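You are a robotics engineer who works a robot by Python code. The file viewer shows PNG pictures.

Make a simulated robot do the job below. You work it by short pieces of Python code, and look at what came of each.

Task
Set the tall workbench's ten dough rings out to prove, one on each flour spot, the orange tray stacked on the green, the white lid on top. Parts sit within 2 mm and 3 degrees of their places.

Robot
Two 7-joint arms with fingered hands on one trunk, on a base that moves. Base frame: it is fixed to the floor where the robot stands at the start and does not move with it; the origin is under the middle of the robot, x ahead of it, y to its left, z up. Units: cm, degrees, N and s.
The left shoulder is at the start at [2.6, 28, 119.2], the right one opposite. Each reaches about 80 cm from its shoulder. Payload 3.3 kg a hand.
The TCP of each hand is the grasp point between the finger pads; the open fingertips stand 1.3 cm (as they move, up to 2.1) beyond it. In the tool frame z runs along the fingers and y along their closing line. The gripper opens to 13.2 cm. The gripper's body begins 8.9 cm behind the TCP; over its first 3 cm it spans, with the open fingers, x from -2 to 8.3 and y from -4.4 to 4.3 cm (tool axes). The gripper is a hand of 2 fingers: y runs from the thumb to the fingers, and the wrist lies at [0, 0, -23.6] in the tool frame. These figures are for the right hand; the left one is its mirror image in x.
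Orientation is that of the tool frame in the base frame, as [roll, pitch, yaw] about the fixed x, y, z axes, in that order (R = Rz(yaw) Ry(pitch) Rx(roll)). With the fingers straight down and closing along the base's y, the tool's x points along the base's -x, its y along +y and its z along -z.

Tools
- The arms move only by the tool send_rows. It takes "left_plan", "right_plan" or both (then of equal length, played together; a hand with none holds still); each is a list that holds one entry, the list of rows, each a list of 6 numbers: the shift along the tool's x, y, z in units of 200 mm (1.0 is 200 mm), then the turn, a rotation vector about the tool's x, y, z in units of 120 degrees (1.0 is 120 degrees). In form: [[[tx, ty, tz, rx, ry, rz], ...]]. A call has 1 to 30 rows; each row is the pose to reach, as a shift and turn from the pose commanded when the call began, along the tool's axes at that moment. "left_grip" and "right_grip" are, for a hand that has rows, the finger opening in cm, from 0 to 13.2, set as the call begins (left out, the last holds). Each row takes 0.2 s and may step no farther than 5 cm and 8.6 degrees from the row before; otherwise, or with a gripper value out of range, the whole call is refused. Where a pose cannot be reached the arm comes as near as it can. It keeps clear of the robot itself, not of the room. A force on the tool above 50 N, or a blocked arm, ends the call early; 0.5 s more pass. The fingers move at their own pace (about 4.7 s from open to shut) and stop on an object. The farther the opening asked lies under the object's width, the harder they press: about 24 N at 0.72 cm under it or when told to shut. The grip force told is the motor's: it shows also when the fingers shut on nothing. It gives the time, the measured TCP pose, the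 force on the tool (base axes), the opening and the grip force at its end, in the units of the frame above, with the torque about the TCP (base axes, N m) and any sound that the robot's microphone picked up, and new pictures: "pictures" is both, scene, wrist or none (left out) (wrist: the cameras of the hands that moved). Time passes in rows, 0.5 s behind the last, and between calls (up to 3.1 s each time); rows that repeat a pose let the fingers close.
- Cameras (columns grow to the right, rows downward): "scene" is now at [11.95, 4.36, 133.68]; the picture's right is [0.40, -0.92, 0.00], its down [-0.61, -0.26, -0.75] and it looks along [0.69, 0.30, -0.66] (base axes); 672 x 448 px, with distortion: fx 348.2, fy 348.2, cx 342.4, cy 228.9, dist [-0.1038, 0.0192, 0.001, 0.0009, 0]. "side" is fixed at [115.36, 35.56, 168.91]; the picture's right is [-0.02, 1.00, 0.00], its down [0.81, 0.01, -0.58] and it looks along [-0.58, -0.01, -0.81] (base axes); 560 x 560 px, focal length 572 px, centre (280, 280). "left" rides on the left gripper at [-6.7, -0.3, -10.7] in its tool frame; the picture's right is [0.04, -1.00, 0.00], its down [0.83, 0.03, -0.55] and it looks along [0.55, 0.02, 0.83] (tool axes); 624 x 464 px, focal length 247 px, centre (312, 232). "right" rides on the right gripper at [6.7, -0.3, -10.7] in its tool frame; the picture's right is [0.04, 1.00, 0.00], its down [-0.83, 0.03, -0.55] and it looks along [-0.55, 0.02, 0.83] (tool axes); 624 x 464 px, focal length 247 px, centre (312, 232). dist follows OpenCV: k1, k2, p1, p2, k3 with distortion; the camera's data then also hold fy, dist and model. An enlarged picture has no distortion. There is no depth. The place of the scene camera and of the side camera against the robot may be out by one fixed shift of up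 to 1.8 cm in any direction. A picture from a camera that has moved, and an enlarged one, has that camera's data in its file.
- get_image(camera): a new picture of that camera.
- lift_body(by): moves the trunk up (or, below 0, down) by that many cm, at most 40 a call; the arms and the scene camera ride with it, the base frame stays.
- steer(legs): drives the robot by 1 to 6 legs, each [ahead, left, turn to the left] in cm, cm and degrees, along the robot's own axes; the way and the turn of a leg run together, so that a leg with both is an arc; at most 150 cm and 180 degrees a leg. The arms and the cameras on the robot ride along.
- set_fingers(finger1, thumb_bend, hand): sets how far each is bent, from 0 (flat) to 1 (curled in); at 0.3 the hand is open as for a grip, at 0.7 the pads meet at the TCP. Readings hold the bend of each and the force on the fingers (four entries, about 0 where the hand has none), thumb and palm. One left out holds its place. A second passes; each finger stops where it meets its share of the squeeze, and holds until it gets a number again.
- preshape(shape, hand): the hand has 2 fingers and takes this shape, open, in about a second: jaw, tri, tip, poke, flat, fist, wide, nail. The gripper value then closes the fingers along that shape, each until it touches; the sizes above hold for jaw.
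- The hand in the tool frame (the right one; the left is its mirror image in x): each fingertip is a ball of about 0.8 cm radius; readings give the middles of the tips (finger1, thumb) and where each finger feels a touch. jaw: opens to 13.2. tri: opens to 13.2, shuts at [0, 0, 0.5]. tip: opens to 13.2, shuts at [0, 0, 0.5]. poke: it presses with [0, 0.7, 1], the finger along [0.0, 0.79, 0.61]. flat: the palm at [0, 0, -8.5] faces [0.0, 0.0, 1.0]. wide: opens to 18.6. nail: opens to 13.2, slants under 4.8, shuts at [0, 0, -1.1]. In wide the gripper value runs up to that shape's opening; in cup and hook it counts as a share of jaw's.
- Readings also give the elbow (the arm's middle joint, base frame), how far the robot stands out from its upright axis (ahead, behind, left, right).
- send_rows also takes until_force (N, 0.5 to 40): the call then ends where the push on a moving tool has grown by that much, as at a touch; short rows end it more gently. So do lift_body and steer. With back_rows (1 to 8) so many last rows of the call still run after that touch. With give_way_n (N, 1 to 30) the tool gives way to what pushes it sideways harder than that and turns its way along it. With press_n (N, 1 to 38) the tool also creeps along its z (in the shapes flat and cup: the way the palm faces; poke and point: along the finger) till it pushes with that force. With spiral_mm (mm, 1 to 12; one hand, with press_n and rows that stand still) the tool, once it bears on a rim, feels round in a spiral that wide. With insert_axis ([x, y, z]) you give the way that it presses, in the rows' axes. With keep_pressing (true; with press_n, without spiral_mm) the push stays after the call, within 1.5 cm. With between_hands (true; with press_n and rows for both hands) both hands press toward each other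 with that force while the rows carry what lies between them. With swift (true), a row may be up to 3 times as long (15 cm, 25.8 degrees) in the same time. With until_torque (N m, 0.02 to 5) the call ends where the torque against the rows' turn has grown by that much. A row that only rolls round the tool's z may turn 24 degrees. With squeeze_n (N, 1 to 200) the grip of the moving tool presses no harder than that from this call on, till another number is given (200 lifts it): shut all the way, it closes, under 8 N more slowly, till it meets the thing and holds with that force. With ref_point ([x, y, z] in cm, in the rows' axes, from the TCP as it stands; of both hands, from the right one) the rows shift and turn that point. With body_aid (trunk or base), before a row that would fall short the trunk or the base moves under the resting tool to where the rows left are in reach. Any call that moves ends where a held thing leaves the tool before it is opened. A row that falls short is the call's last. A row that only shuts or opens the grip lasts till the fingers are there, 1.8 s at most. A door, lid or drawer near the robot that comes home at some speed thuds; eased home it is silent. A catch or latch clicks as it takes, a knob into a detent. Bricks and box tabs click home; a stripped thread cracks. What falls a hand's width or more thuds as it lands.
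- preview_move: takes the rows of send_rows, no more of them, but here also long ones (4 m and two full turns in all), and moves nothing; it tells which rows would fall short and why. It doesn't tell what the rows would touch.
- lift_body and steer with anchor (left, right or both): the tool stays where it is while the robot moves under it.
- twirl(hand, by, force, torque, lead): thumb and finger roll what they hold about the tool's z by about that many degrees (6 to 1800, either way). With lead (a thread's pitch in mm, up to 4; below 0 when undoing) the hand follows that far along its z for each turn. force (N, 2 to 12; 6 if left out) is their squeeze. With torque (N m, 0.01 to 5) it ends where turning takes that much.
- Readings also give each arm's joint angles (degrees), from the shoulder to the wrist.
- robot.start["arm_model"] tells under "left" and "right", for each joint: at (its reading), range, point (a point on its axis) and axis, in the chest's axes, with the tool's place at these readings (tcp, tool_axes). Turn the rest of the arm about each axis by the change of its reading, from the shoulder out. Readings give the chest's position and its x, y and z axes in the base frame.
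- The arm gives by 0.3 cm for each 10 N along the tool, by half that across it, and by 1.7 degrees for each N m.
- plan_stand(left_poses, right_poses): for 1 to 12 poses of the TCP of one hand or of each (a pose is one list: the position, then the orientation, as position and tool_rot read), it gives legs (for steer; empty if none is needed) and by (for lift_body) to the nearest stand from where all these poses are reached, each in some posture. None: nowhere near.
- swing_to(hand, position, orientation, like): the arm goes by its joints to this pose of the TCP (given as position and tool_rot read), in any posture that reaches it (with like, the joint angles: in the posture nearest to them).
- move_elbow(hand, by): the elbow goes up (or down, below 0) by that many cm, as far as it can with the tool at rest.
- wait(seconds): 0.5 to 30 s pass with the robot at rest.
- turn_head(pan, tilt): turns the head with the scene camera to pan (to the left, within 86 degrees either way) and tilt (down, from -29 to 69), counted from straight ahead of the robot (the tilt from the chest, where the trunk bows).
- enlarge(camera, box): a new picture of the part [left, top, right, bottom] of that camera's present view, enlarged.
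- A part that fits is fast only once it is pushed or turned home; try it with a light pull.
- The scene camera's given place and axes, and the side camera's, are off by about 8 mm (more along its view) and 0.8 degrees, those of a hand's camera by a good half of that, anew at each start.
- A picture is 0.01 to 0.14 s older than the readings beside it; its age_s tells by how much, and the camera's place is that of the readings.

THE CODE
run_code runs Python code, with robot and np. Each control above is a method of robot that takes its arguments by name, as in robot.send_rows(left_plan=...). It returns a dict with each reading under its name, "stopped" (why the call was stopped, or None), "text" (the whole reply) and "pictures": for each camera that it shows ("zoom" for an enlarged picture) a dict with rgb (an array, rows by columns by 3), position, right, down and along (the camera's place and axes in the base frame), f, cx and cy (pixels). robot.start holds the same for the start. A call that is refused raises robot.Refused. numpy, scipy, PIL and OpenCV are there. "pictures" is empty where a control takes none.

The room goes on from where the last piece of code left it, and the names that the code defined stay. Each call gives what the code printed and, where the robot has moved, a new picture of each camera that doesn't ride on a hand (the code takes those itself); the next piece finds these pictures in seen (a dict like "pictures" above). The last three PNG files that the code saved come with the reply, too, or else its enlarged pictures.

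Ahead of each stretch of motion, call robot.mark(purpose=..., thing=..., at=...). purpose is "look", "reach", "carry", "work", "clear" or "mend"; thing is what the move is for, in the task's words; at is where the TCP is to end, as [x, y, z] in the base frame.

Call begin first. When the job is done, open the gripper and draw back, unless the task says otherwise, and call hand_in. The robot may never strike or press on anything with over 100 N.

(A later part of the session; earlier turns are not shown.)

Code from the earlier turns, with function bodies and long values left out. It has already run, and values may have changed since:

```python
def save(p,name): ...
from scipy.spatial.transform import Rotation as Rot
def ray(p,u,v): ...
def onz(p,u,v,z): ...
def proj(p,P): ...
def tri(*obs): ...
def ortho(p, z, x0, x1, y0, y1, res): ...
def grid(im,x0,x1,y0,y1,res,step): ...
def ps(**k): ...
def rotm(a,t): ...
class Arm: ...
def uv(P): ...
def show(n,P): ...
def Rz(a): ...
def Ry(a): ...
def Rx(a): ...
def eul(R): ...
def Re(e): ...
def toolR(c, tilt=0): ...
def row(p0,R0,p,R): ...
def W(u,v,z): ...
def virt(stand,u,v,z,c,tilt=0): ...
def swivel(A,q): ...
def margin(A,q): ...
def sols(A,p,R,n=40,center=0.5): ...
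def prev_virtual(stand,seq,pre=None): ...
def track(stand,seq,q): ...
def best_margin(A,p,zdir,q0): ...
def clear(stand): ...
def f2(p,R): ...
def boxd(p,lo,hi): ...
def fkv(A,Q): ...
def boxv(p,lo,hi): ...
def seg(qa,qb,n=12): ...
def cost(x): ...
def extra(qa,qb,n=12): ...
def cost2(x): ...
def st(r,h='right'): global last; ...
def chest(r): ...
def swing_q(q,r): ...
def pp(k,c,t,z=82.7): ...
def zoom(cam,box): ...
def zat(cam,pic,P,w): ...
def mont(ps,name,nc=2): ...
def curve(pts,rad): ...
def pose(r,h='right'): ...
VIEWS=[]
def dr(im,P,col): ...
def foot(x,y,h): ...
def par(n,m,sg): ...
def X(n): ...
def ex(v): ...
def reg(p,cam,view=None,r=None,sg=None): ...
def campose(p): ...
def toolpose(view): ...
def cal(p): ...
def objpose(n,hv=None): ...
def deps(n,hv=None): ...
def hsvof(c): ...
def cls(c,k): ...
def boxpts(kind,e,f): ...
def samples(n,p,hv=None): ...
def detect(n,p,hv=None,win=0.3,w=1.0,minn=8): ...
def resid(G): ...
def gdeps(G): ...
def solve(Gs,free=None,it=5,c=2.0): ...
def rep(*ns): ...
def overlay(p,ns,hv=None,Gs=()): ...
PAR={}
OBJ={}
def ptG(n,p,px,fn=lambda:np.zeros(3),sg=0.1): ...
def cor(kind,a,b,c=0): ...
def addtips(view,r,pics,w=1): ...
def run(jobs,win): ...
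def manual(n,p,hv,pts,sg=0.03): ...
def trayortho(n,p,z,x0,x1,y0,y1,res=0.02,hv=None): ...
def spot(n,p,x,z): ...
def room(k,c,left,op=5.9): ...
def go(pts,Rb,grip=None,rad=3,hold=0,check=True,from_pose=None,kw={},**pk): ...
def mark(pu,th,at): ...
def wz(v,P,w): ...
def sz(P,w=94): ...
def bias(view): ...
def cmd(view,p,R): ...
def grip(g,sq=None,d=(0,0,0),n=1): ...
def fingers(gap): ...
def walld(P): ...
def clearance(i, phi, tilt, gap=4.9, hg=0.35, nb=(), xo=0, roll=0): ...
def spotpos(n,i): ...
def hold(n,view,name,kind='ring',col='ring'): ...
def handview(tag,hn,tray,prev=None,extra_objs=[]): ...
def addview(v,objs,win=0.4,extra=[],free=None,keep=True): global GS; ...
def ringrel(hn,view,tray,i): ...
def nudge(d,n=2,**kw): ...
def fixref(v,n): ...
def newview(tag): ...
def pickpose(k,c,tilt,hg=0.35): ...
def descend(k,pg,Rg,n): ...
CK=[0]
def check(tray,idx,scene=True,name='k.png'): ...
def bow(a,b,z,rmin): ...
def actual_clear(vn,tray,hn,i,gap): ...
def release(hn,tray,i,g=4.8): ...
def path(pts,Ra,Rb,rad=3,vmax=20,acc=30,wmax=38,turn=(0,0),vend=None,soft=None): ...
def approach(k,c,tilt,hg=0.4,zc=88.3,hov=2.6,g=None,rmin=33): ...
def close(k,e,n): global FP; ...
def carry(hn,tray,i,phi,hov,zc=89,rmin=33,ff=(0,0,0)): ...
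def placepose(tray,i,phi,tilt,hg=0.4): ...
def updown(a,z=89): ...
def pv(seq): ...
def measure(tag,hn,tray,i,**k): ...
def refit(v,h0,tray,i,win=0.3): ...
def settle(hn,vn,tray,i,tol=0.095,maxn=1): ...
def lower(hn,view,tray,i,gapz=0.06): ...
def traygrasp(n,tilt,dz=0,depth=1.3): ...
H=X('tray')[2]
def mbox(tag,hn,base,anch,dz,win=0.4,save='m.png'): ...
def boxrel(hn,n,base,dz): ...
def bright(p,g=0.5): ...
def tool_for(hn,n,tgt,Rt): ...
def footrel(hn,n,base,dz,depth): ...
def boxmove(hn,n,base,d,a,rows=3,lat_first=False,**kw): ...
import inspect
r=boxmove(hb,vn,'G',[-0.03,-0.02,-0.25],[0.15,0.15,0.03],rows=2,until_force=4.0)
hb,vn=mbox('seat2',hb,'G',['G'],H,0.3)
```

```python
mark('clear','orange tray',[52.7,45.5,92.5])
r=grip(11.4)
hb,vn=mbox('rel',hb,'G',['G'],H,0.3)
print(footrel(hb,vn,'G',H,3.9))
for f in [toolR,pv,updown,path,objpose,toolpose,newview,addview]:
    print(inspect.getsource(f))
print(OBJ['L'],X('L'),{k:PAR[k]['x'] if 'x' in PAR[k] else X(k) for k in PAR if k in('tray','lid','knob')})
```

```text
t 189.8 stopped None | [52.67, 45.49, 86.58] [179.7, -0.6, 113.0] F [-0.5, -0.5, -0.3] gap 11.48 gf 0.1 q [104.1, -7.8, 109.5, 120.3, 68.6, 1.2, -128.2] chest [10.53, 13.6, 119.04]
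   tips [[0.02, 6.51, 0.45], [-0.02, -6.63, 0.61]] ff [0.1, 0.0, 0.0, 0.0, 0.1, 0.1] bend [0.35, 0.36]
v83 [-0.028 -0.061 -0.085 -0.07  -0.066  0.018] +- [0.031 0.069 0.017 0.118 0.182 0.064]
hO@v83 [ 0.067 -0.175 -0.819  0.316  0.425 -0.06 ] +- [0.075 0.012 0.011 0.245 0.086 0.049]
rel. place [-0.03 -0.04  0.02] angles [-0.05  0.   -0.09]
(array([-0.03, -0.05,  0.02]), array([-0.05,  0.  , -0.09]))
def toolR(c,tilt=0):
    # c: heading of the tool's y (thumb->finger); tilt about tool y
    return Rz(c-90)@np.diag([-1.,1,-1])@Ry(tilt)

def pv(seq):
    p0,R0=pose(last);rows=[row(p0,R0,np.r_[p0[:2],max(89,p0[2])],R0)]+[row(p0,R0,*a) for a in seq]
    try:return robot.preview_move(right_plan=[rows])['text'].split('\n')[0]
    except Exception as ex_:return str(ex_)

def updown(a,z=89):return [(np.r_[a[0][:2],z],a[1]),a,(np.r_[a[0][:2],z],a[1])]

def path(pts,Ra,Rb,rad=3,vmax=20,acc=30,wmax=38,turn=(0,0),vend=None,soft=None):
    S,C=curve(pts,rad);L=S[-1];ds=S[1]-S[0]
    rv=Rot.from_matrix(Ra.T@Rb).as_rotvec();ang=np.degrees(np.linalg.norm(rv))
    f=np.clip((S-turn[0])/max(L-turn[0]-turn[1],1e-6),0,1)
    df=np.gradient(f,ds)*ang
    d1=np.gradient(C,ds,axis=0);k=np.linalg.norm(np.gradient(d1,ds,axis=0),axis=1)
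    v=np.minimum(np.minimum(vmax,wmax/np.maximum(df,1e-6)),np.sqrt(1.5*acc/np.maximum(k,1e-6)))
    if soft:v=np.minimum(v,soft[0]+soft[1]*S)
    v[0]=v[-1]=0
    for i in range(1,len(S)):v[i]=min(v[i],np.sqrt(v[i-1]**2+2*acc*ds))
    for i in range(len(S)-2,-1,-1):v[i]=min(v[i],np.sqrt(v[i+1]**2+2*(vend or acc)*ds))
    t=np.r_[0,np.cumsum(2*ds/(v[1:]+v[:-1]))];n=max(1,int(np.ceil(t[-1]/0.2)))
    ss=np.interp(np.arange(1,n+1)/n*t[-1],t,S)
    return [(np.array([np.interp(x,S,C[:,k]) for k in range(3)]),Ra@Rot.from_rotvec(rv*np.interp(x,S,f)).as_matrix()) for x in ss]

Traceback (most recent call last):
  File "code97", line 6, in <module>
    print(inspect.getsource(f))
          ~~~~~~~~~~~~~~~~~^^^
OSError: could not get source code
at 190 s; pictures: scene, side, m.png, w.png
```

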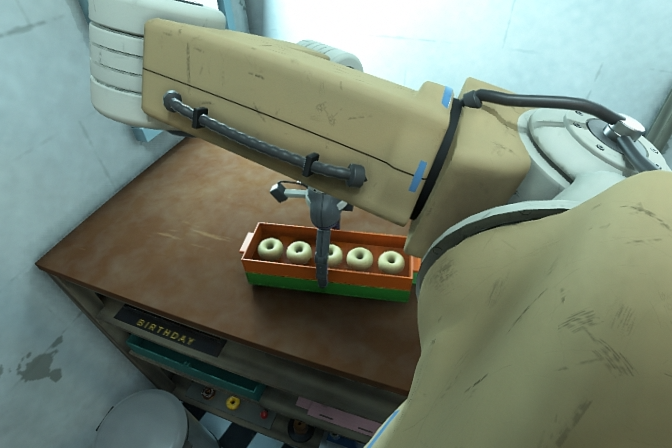

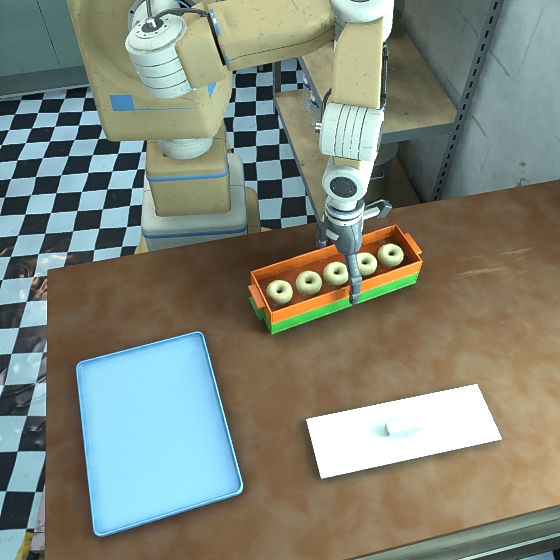

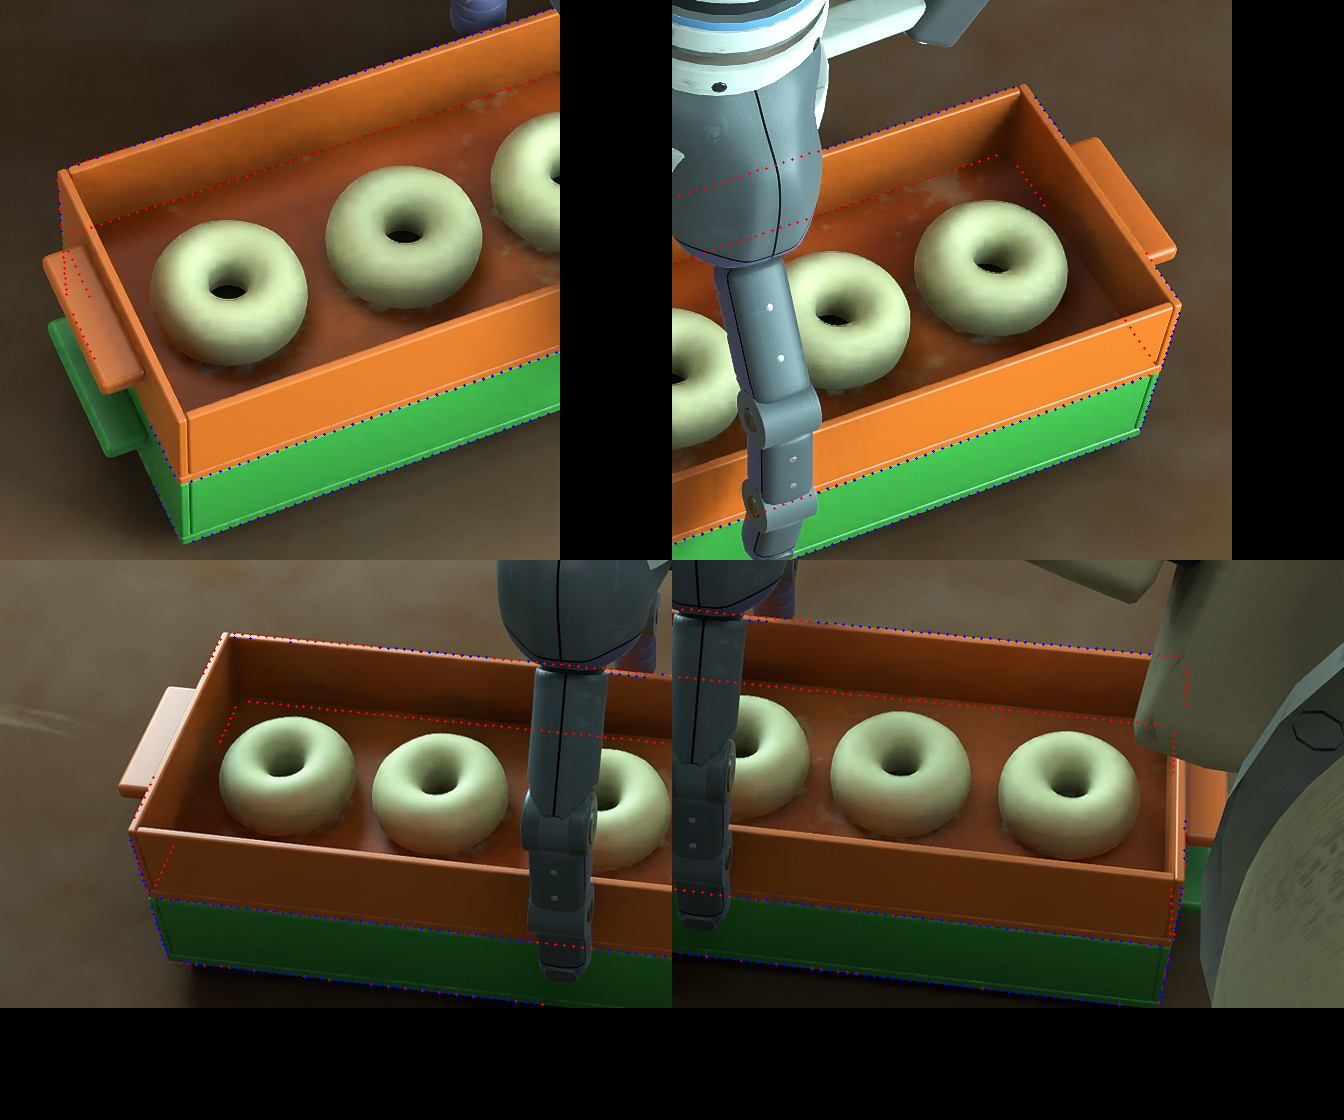

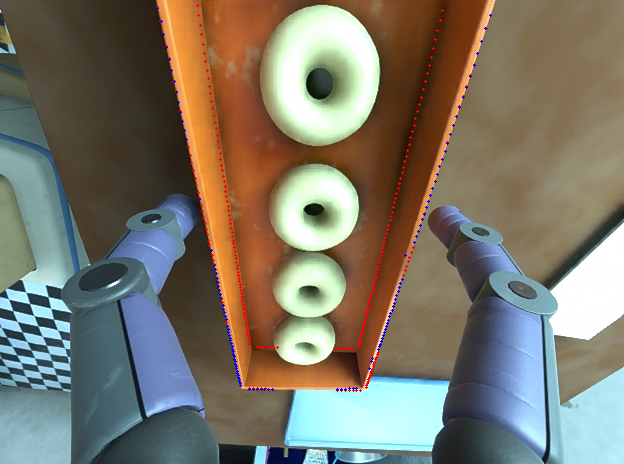

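```python
print(OBJ['L'],X('L'))
for k in PAR:
    if k in('tray','lid','knob','ring'):print(k,X(k))
tL,RL=objpose('L');tG,RG=objpose('G');print(tL,tG)
for tilt in(0,5,10,12,15,18,20,25):
    Ra=toolR(X('L')[2]-180,tilt);Rb=toolR(X('G')[2]-180,tilt)
    pa=tL+[0,0,1.2]-Ra@[0,0,0.55];pb=np.r_[tG[:2],87.6+1.2]-Rb@[0,0,0.55]
    print(tilt,pv([(np.r_[pose(last)[0][:2],92],pose(last)[1])]+[(pa+[0,0,5],Ra),(pa,Ra),(pa+[-3,0,6],Ra),(pb+[8,0,3],Rb),(pb+[0,0,2],Rb),(pb,Rb),(pb+[0,0,5],Rb)]))
```

```text
{'kind': 'lid', 'col': 'lid'} [ 79.82  54.96 102.6 ]
ring [1.44 0.89 1.25]
tray [14.58  4.79  3.39]
lid [14.59  4.79  0.24]
[79.82 54.96 80.83] [52.55 45.42 83.94]
0 right hand would fall short: row 3, 4, 5 (row 3: joint 3 at its end (1 is at the shoulder); short by 2.9 cm and 9.0 degrees; another posture of the arm reaches the last pose; with body_aid the robot looks for a place from which the rows are in reach)
5 right hand would fall short: row 4 (row 4: joint 3 at its end (1 is at the shoulder); short by 4.7 cm and 1.0 degrees; another posture of the arm reaches the last pose; with body_aid the robot looks for a place from which the rows are in reach)
10 every row is in reach
12 every row is in reach
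15 every row is in reach
18 every row is in reach
20 right hand would fall short: row 7 (row 7: the arm would meet the robot's body; short by 1.0 cm and 0.0 degrees; another posture of the arm reaches the last pose; with body_aid the robot looks for a place from which the rows are in reach)
25 right hand would fall short: row 7, 9 (row 7: the arm would meet the robot's body; short by 2.5 cm and 0.0 degrees; another posture of the arm reaches the last pose; with body_aid the robot looks for a place from which the rows are in reach)
at 190 s; pictures: scene, side
```

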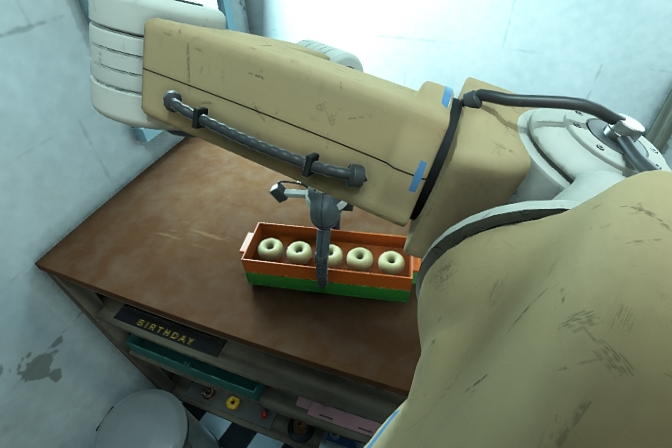

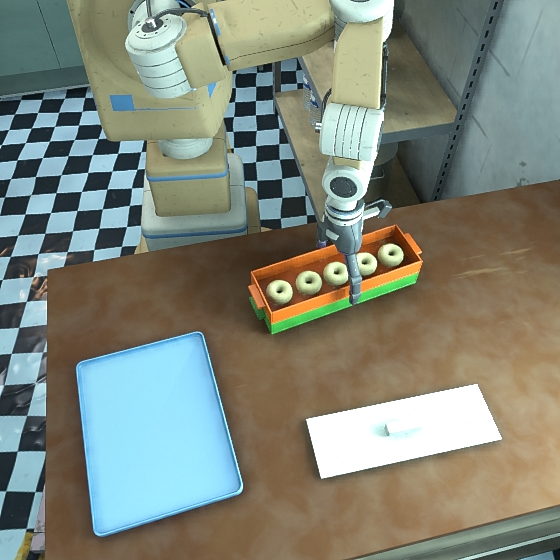

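```python
p1=sz(tL+[0,0,1],70);p2=sz(tL,220)
mont([p1['rgb'],overlay(p2,['L'])],'m.png',2)
print(PAR['L'])
print([ (k,np.round(X(k),2)) for k in list(PAR)[-6:]])
```

```text
{'x': array([ 79.82,  54.96, 102.6 ]), 'm': array([ 81.3,  54.3, 103. ]), 's': array([5., 5., 5.]), 'sd': array([0.11, 0.11, 0.15])}
[('v82', array([ 0.04,  0.03, -0.05, -0.05, -0.08,  0.06])), ('hO@v82', array([ 0.1 , -0.22, -0.79,  0.33,  0.42, -0.03])), ('vs_v82', array([ 0.06, -0.03, -0.05,  0.08,  0.  ,  0.09])), ('v83', array([-0.03, -0.06, -0.08, -0.07, -0.07,  0.02])), ('hO@v83', array([ 0.07, -0.18, -0.82,  0.32,  0.43, -0.06])), ('vs_v83', array([ 0.06, -0.02, -0.04,  0.07,  0.  ,  0.09]))]
at 190 s; pictures: m.png
```

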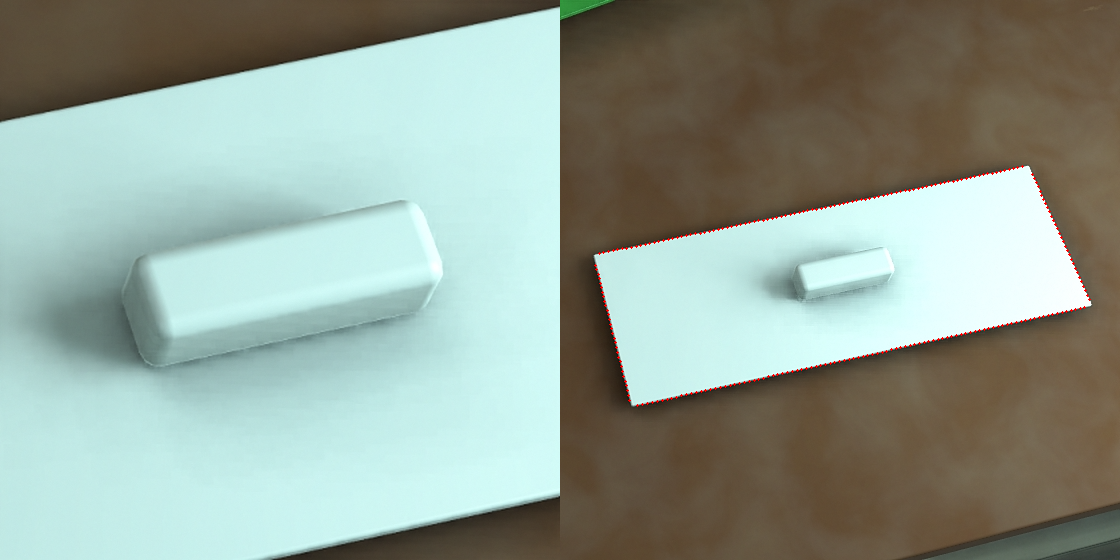

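```python
TILT=14
Ra=toolR(X('L')[2]-180,TILT);pa=tL+[0,0,1.25]-Ra@[0,0,0.55]
p0,R0=pose(last);ph=pa+[0,0,4.0]
mark('reach','white lid',list(np.round(pa,1)))
r=go([np.r_[p0[:2],94.0],np.r_[ph[:2]-0.12*(ph[:2]-p0[:2]),92.0],ph],Ra,rad=3.5,turn=(4.5,2),soft=(6,4))
v=newview('lidhover');n=v['name'];wz(v,tL,400)
ex_=[sz(tL+RL@[x,0,0]) for x in(-9.5,9.5)]
Gn=addview(v,['L'],0.6,extra=ex_,free={n},keep=False)
Gn=addview(v,['L'],0.3,extra=ex_,free={n,'L'},keep=False)
rep(n,'L')
t,R=toolpose(n);tL,RL=objpose('L');print('tip centre in lid frame',RL.T@(t+R@[0,0,0.55]-tL),'rot err',np.degrees(Rot.from_matrix(R@toolR(X('L')[2]-180,TILT).T).as_rotvec()))
mont([overlay(p,['L'],n,Gn) for p in v['pics']+ex_],'m.png',2)
```

```text
t 194.7 stopped None | [79.86, 55.06, 86.4] [179.8, -13.8, 12.8] F [-1.2, -1.5, 0.2] gap 11.48 gf 0.0 q [104.7, 36.9, 127.6, 53.1, 40.9, 30.1, -22.6] chest [10.69, 13.6, 119.24]
   rows 19 err [ 0.17  0.13 -0.22] tips [[0.02, 6.51, 0.45], [-0.02, -6.63, 0.61]] ff [0.1, 0.1, 0.0, 0.0, 0.0, 0.0]
v84 [ 0.017 -0.124 -0.023 -0.153 -0.035  0.018] +- [0.023 0.046 0.017 0.137 0.176 0.059]
L [ 79.817  54.956 102.593] +- [0.005 0.007 0.028]
tip centre in lid frame [-0.04 -0.03  4.96] rot err [-0.34  0.1   0.18]
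at 195 s; pictures: scene, side, m.png
```

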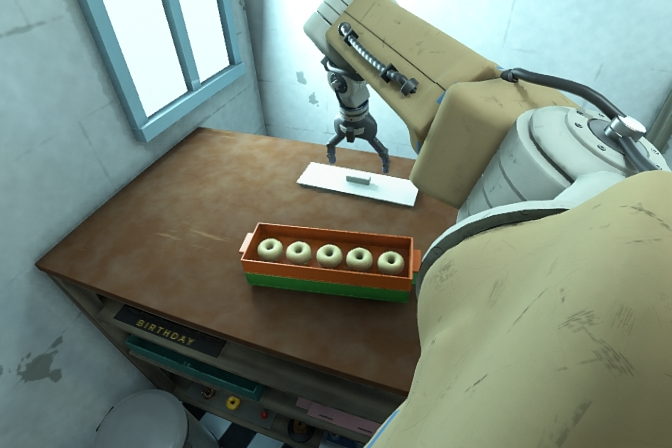

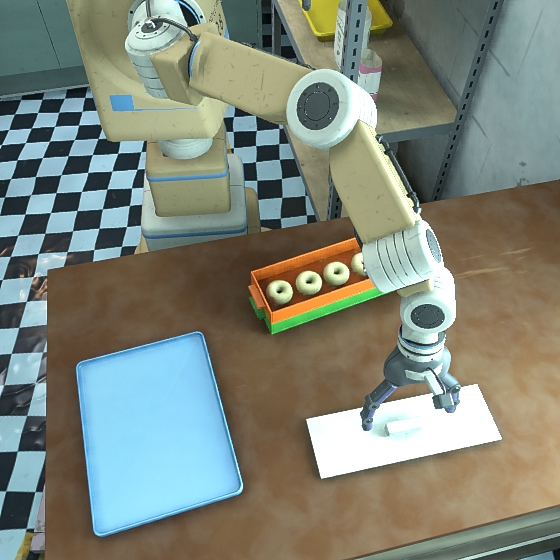

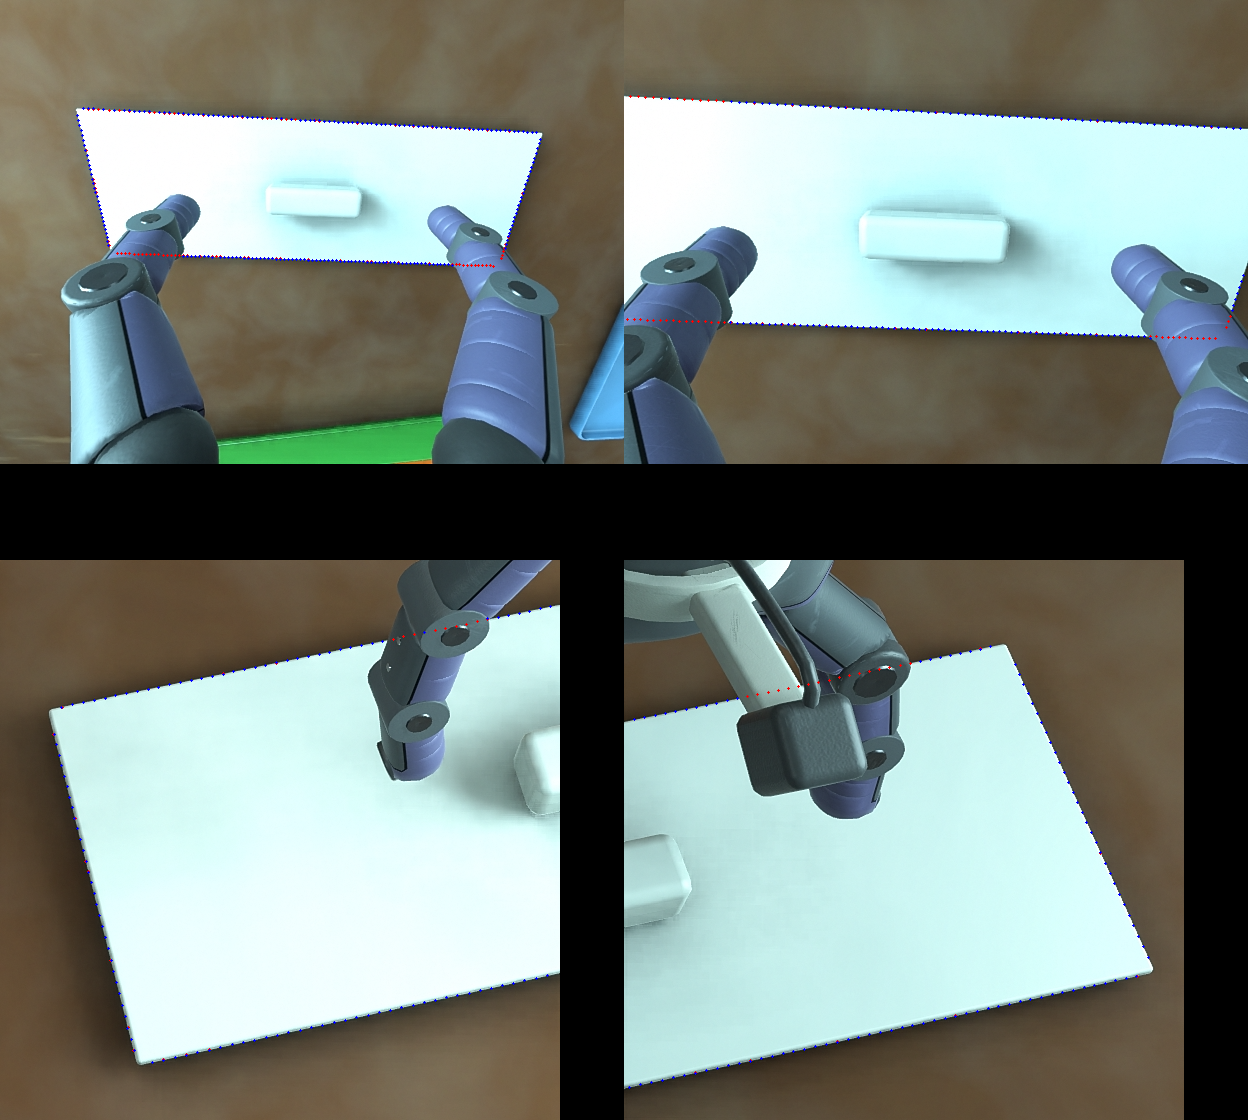

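```python
OBJ['OS']=dict(kind='tray',col='orange');par('OS',[52.58,45.39,87.33,0,0,113.0],[.3,.3,.3,1,1,1])
print(objpose('OS'),objpose('G'))
nt=check('OS',[0,1,2,3,4])
sc=reg(robot.get_image(camera='scene')['pictures']['scene'],'scene','vs_k%d'%CK[0]) if False else None
z1=zoom('scene',[235,180,425,307]);z2=zoom('scene',[290,140,425,230])
mont([z1['rgb'],z2['rgb']],'m.png',2)
```

```text
(array([52.58, 45.39, 87.33]), array([[-0.39, -0.92,  0.  ],
       [ 0.92, -0.39,  0.  ],
       [ 0.  ,  0.  ,  1.  ]])) (array([52.55, 45.42, 83.94]), array([[-0.39, -0.92,  0.  ],
       [ 0.92, -0.39,  0.  ],
       [ 0.  ,  0.  ,  1.  ]]))
OS#12 [ 52.57  45.4   87.3    0.06  -0.1  112.9 ] moved [-0.01  0.01 -0.03  0.06 -0.1  -0.1 ]
   OS#12.0 offset mm [-0.22  1.05] strain [-0.    0.01 -0.  ]
   OS#12.1 offset mm [ 0.68 -0.25] strain [0.01 0.   0.  ]
   OS#12.2 offset mm [-0.1  -0.39] strain [ 0.01  0.   -0.  ]
   OS#12.3 offset mm [0.67 0.56] strain [-0.   -0.01  0.01]
   OS#12.4 offset mm [2.51 0.46] strain [-0.05  0.06  0.05]
at 195 s; pictures: k.png, m.png
```

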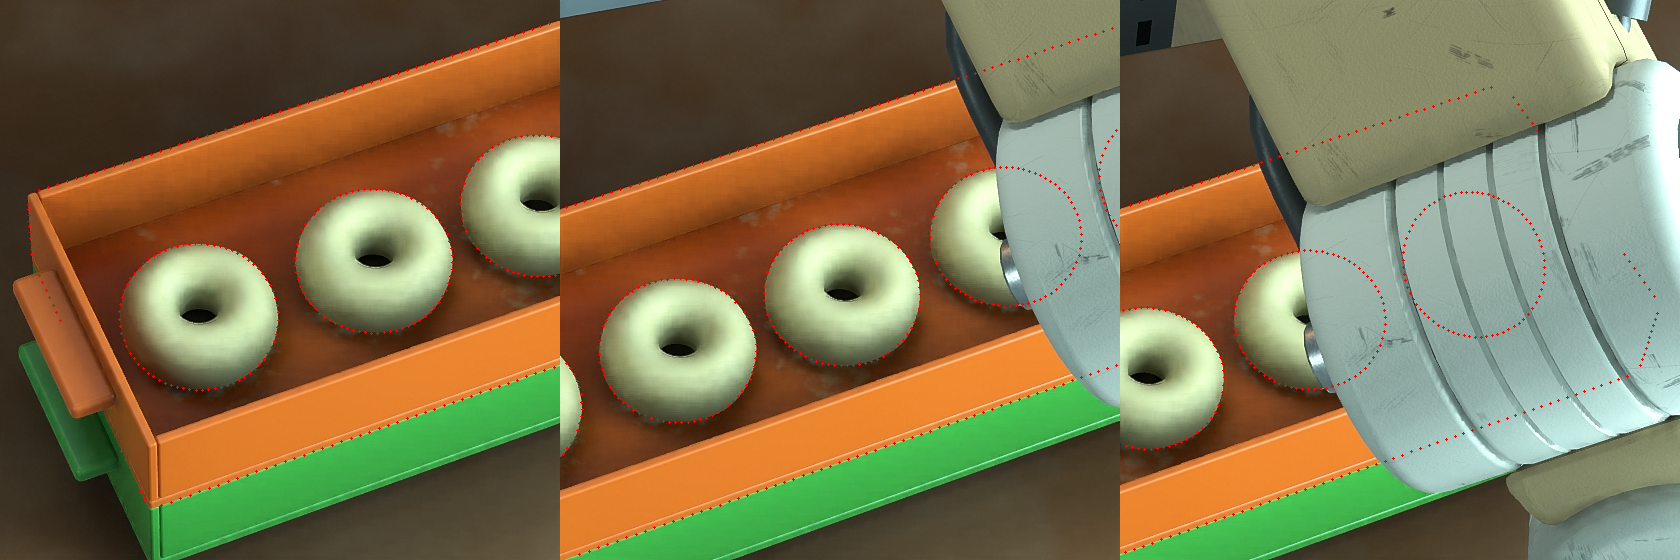

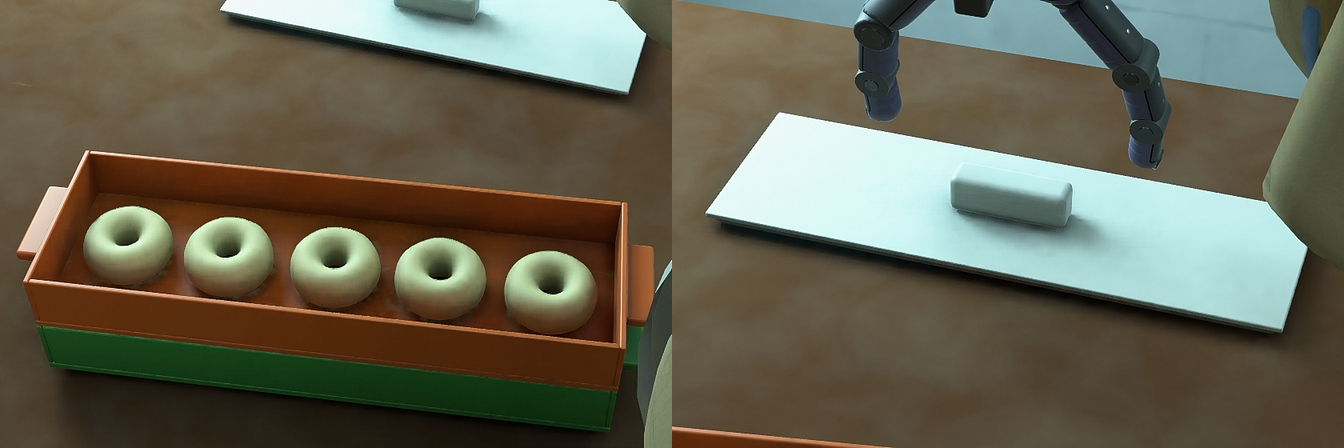

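```python
v83=[v for v in VIEWS if v['name']=='v83'][0]
def check2(pics,idx,nt,free0=()):
    OBJ[nt]=dict(OBJ['OS']);par(nt,X('OS'),1.0);free={nt}|set(free0);names=[]
    for i in idx:
        n='%s.%d'%(nt,i);OBJ[n]=dict(kind='ring',col='ringo',parent=nt);par(n,[(i-2)*5.52/14.633*X('tray')[0],0],1);par('e_'+n,[0,0,0,0],[.02,.02,.02,.005]);names.append(n);free|={n,'e_'+n}
    jobs=[(n,p,None,0.3 if p['cam']=='scene' else 1) for p in pics for n in [nt]+names]
    G_=run(jobs,0.3);solve(G_,free=free,c=10);G_=run(jobs,0.12);solve(G_,free=free)
    print(nt,X(nt))
    for n in names:print('  ',n,'offset mm',10*(X(n)-PAR[n]['m']),'strain',X('e_'+n)[:3])
    return names
vk='vs_k%d'%CK[0];sc=reg(robot.get_image(camera='scene')['pictures']['scene'],'scene',vk)
t,R=objpose('OS');scp=[reg(zat('scene',cal(sc),t+R@[x,0,-1.5],112),'scene',vk) for x in(-7,7)]
pics=v83['ex'][:2]+scp
names=check2(pics,[0,1,2,3,4],'OSa',[vk])
mont([overlay(p,['OSa']+names) for p in pics],'m.png',2)
X('OS')[:]=X('OSa');t,R=objpose('OS');print('orange rel green',RG.T@(t-tG))
```

```text
OSa [ 52.59  45.4   87.32  -0.05  -0.03 112.95]
   OSa.0 offset mm [-0.17  1.11] strain [ 0.    0.01 -0.  ]
   OSa.1 offset mm [ 0.7  -0.24] strain [0.01 0.   0.  ]
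   OSa.2 offset mm [-0.08 -0.39] strain [ 0.01  0.   -0.  ]
   OSa.3 offset mm [1.21 0.2 ] strain [-0.  0. -0.]
   OSa.4 offset mm [ 0.36 -0.34] strain [ 0.01  0.01 -0.  ]
orange rel green [-0.03 -0.03  3.38]
at 195 s; pictures: m.png
```

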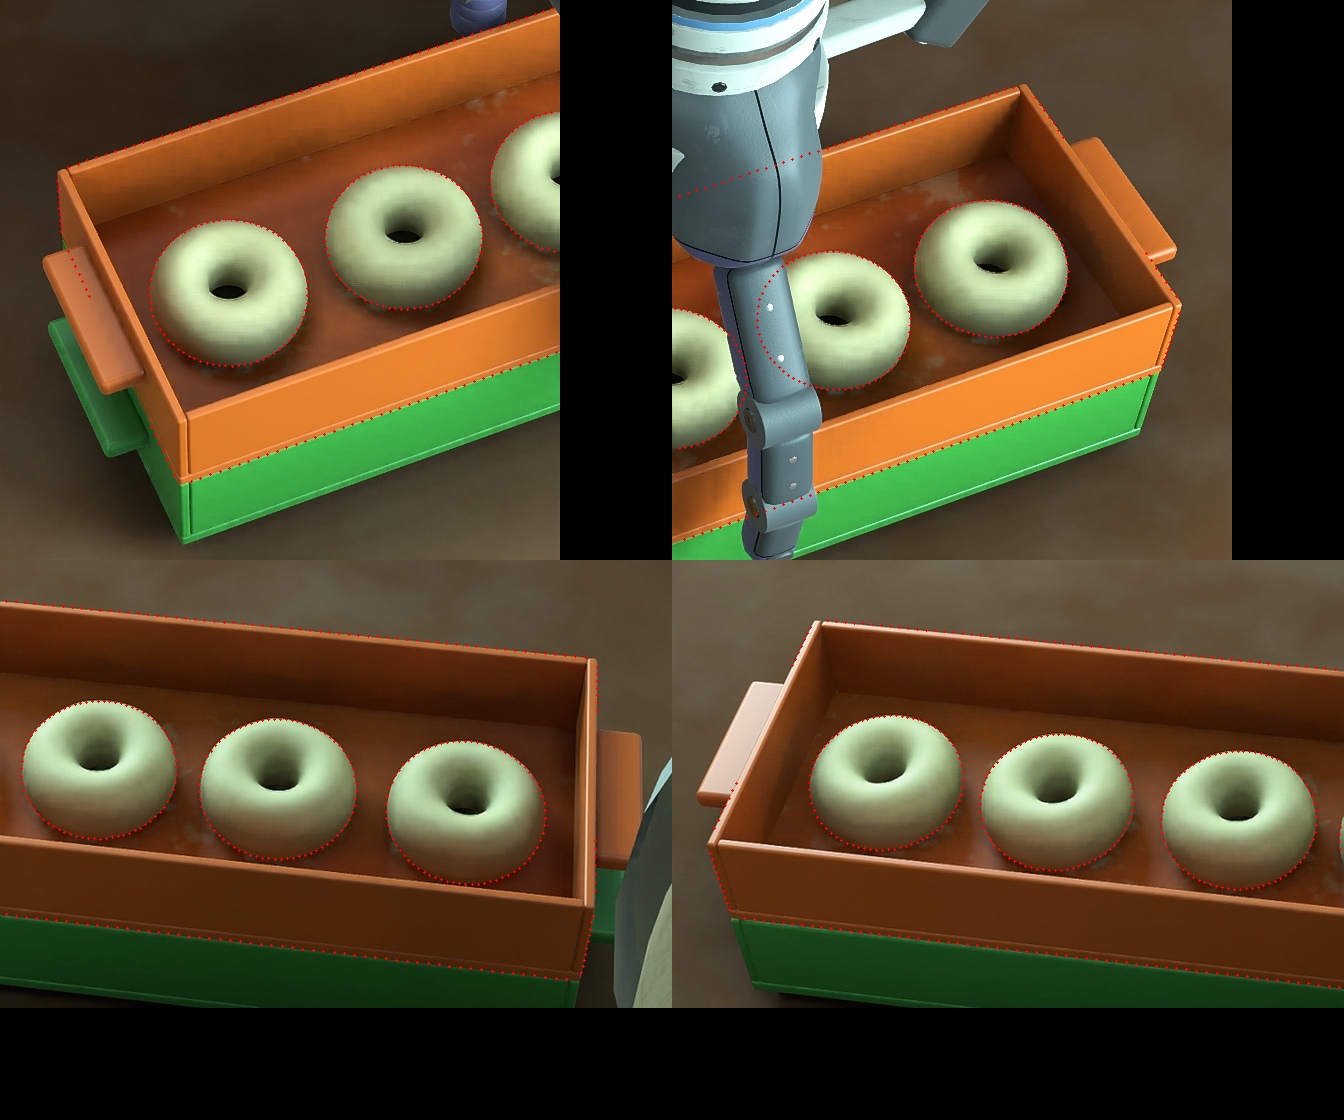

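```python
t,R=toolpose('v84');p0,R0=pose(last)
Rt=toolR(X('L')[2]-180,TILT);pt=tL+[0,0,1.2]-Rt@[0,-0.08,0.55]
# rows count from the commanded pose: take the last commanded pose (ph,Ra) as origin, shift by the measured need
d=pt-t;print(d)
mark('reach','white lid',list(np.round(pt,1)))
r=go([ph+d],Ra,grip=7.5,from_pose=(ph,Ra),vmax=4,acc=12)
v=newview('lidat');n=v['name'];X(n)[:]=X('v84');wz(v,tL,400)
Gn=addview(v,['L'],0.4,free={n},keep=False)
rep(n)
t,R=toolpose(n);print('tip centre in lid frame',RL.T@(t+R@[0,0,0.55]-tL),'rot err',np.degrees(Rot.from_matrix(R@Rt.T).as_rotvec()))
for tip in last['right_fingertips']:print(RL.T@(t+R@tip-tL))
mont([overlay(p,['L'],n,Gn) for p in v['pics']]+[sz(tL+[0,0,1],94)['rgb'],zoom('scene',[305,140,417,215])['rgb']],'m.png',2)
```

```text
[-0.02 -0.05 -3.76]
t 196.6 stopped None | [79.55, 54.89, 82.76] [179.8, -13.8, 12.8] F [-0.1, -0.5, 0.5] gap 7.5 gf 0.1 q [98.2, 38.2, 131.9, 49.7, 39.3, 28.0, -21.4] chest [10.69, 13.59, 119.24]
   rows 7 err [-0.11  0.01 -0.1 ] tips [[-0.08, 4.46, 0.52], [-0.05, -4.62, 0.51]] ff [0.0, 0.0, 0.1, 0.1, 0.0, 0.0]
v85 [-0.001 -0.018  0.    -0.146  0.018 -0.066] +- [0.014 0.042 0.013 0.127 0.165 0.053]
tip centre in lid frame [-0.19  0.12  1.33] rot err [-0.33  0.06  0.18]
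[-4.65  0.19  1.36]
[4.43 0.19 1.33]
at 197 s; pictures: scene, side, m.png
```

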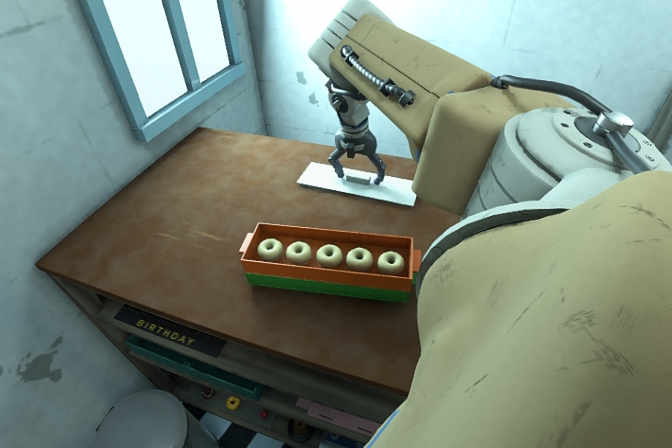

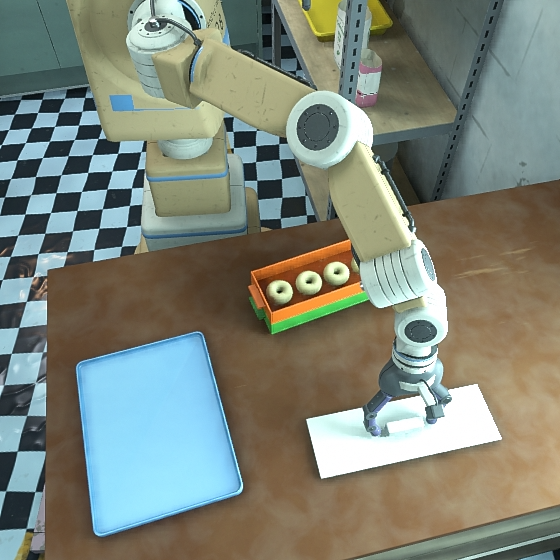

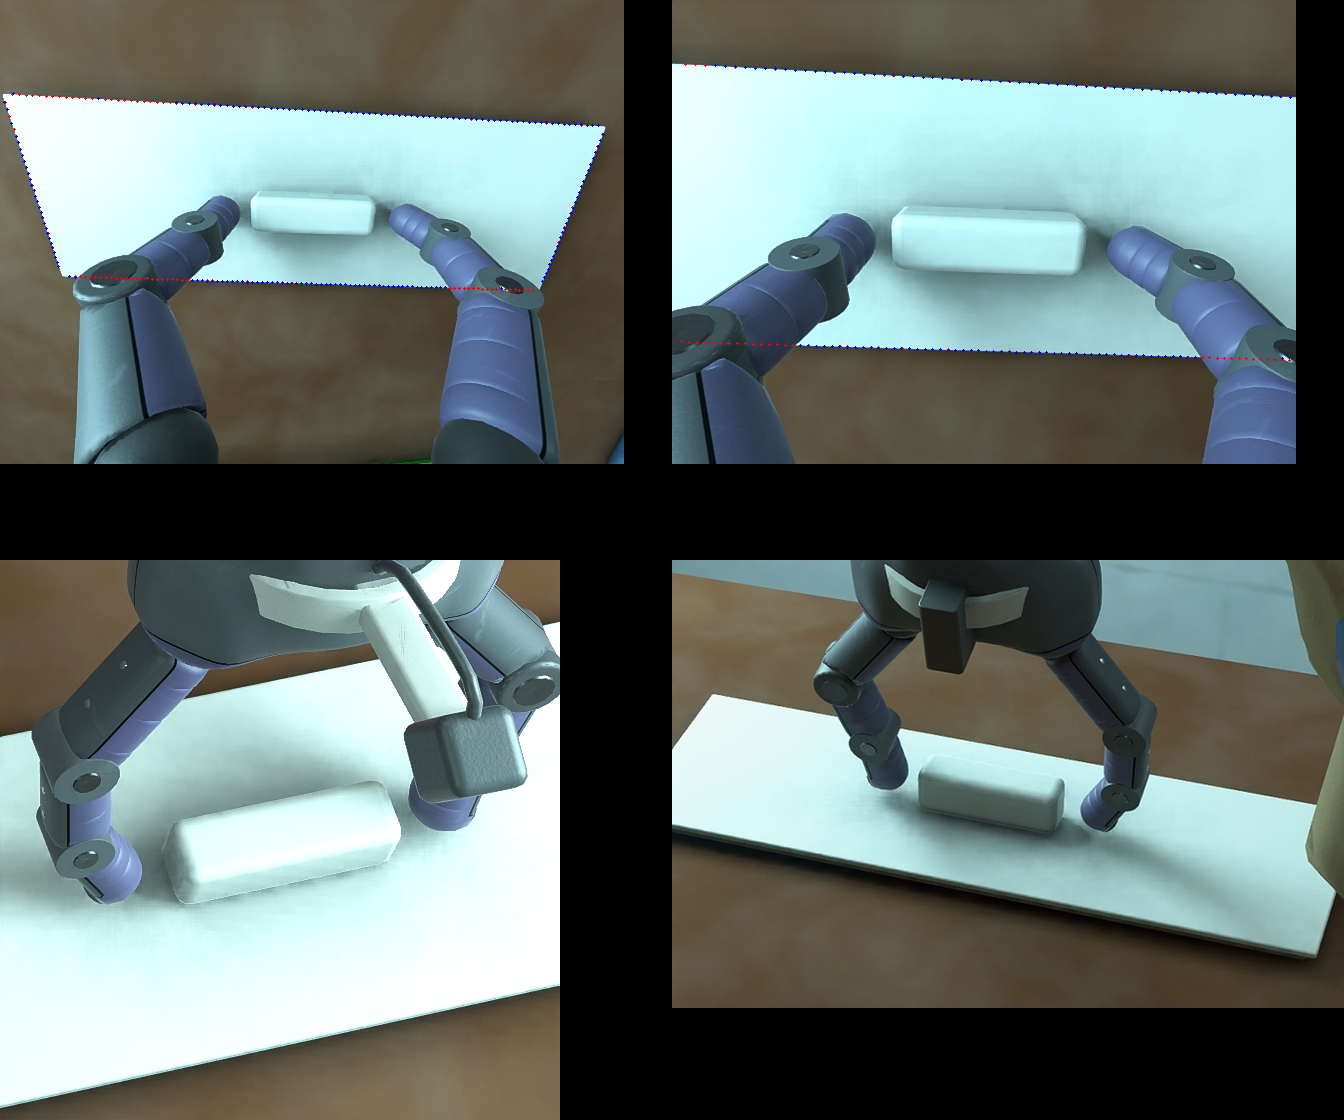

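```python
t,R=toolpose('v85')
r=grip(4.2,16,d=R.T@(RL@np.array([0.03,-0.1,-0.08])))
v=newview('lidgrip');n=v['name'];X(n)[:]=X('v85')
hold('L',n,'hL',kind='lid',col='lid')
wz(v,tL,400)
sc=reg(robot.get_image(camera='scene')['pictures']['scene'],'scene','vs_'+n,sg=[.2]*3+[.3]*3);X('vs_'+n)[:]=X(vk);PAR['vs_'+n]['m'][:]=X(vk)
ex_=[sz(tL+RL@[x,0,0]) for x in(-9.5,9.5)]
Gn=addview(v,['hL'],0.5,extra=ex_,free={n,'hL'},keep=False)
rep(n,'hL');print(boxrel('hL',n,'L',0))
mont([overlay(p,['hL'],n,Gn) for p in v['pics']+ex_],'m.png',2)
```

```text
t 197.3 stopped None | [79.71, 54.99, 82.55] [179.8, -13.8, 12.8] F [0.0, -0.6, -0.2] gap 5.58 gf 16.3 q [97.6, 38.9, 132.6, 48.2, 39.2, 28.8, -21.1] chest [10.66, 13.59, 119.24]
   tips [[-0.01, 3.6, 0.49], [-0.05, -3.66, 0.52]] ff [3.8, 0.0, 0.0, 0.1, 3.8, 0.1] bend [0.53, 0.53]
v86 [ 0.009 -0.077 -0.    -0.076  0.034 -0.015] +- [0.029 0.045 0.063 0.151 0.175 0.07 ]
hL [-0.283  0.048  1.767  0.003  0.037 -0.058] +- [0.007 0.041 0.013 0.202 0.134 0.052]
(array([-0.09, -0.06,  0.  ]), array([ 0.  , -0.04, -0.01]))
at 197 s; pictures: scene, side, m.png
```

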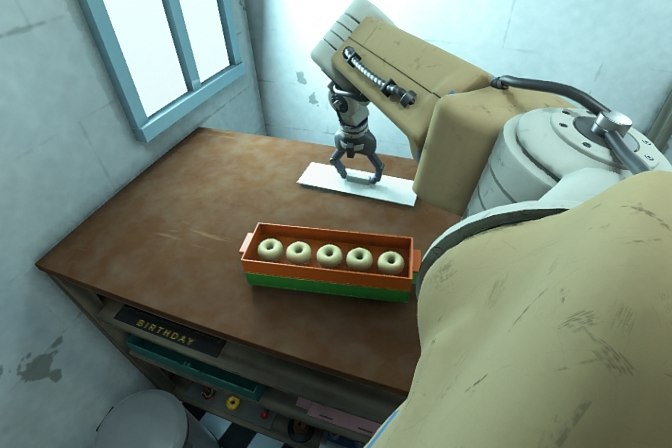

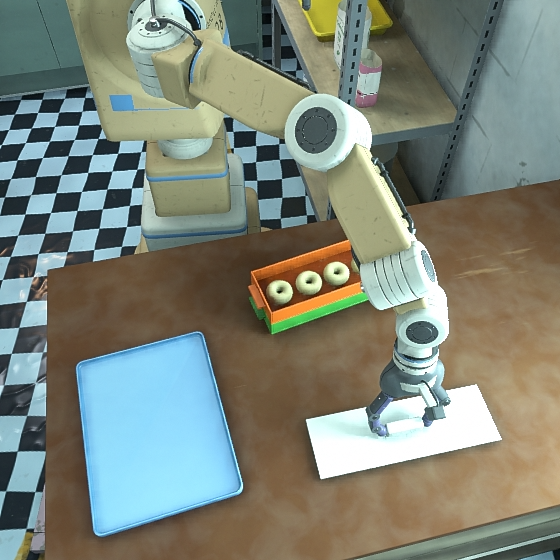

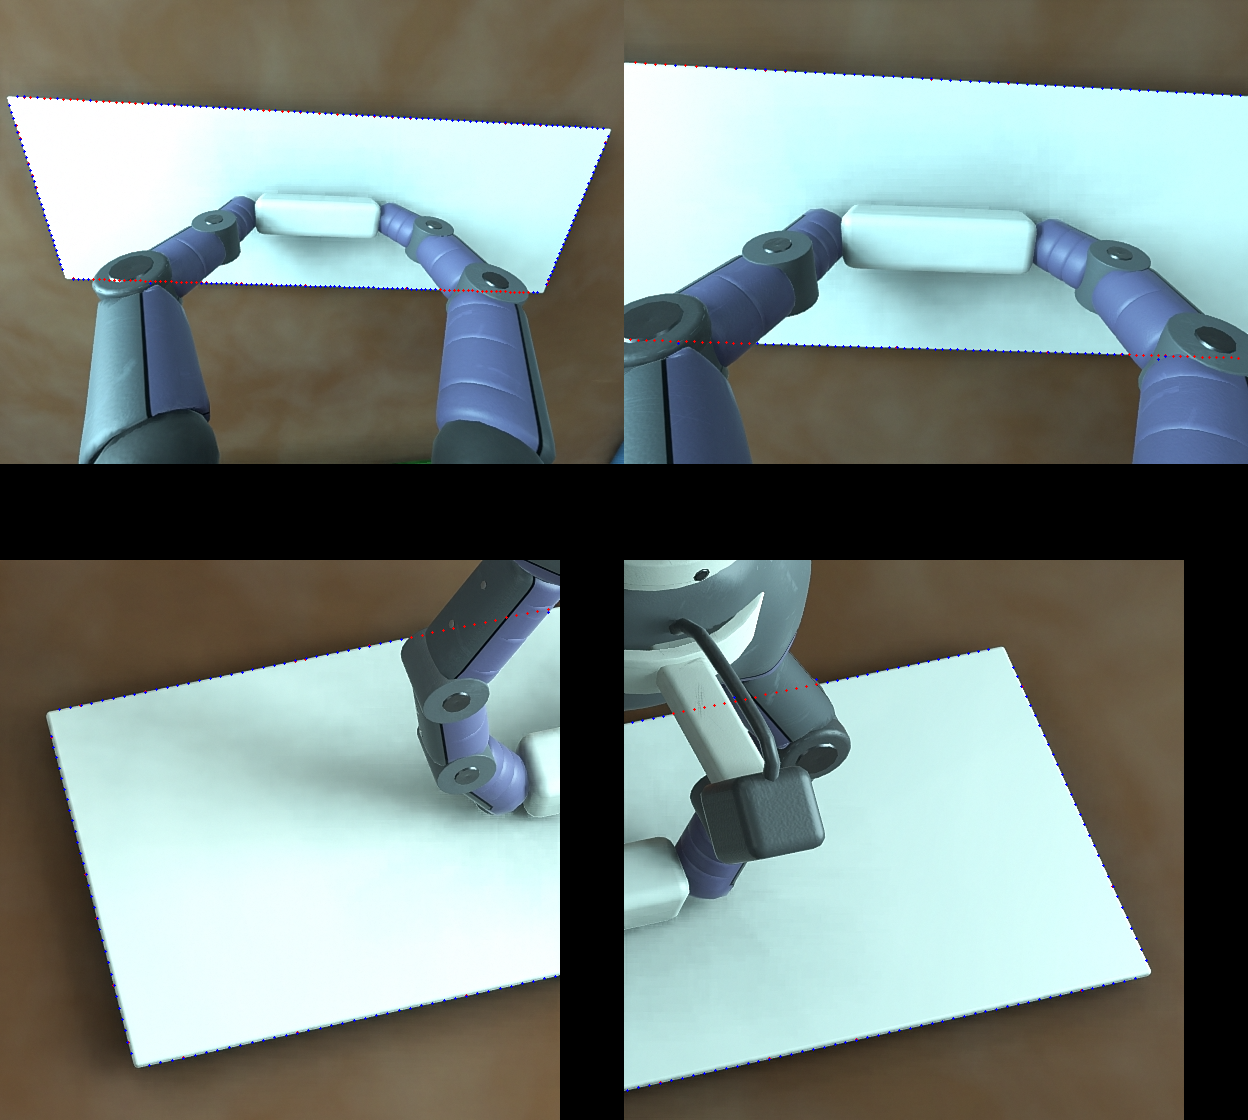

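```python
tO,RO=objpose('OS');LT=0.25
Rflat=Rz(X('OS')[5])
pb,Rb=tool_for('hL','v86',np.r_[tO[:2],87.33+LT+1.3],Rflat)
p0,R0=pose(last);t,R=toolpose('v86');print(pb,p0-t)
# keep the reading-to-true offset of the orientation
Rb=Rb@R.T@R0
pts=[p0+[0,0,5.5],np.r_[p0[:2]+0.4*(pb[:2]-p0[:2]),93.3],np.r_[pb[:2],93.0],pb]
P=path([p0]+pts,R0,Rb,rad=3.5,turn=(3,3),soft=(2.5,3),vmax=15,acc=20,vend=10);print(len(P))
mark('carry','white lid',list(np.round(pb-[0,0,1.3],1)))
r=go(pts,Rb,rad=3.5,turn=(3,3),soft=(2.5,3),vmax=15,acc=20,vend=10)
hb,vn=mbox('lidover','hL','OS',['G','OS'],LT,0.6)
print(footrel(hb,vn,'OS',LT,0.9))
```

```text
[52.43 45.4  90.66] [-0.02  0.08 -0.07]
19
t 202.4 stopped None | [52.48, 45.55, 90.72] [179.7, -14.0, 23.5] F [-0.1, 0.2, -2.1] gap 5.38 gf 16.1 q [122.0, -17.0, 124.0, 134.2, 42.2, -3.0, -38.2] chest [10.55, 13.67, 119.01]
   rows 19 err [0.05 0.15 0.06] tips [[-0.01, 3.6, 0.49], [0.0, -3.5, 0.56]] ff [15.4, 0.1, 0.0, 0.1, 15.5, 0.1]
v87 [ 0.173 -0.027 -0.098 -0.099 -0.031 -0.023] +- [0.021 0.04  0.018 0.134 0.164 0.06 ]
hL@v87 [-0.283  0.046  1.73   0.114  0.198 -0.092] +- [0.007 0.04  0.014 0.179 0.123 0.047]
rel. place [-0.12 -0.11  1.3 ] angles [0.16 0.16 0.24]
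(array([-0.12, -0.11,  1.3 ]), array([0.16, 0.16, 0.24]))
at 202 s; pictures: scene, side, m.png, w.png
```

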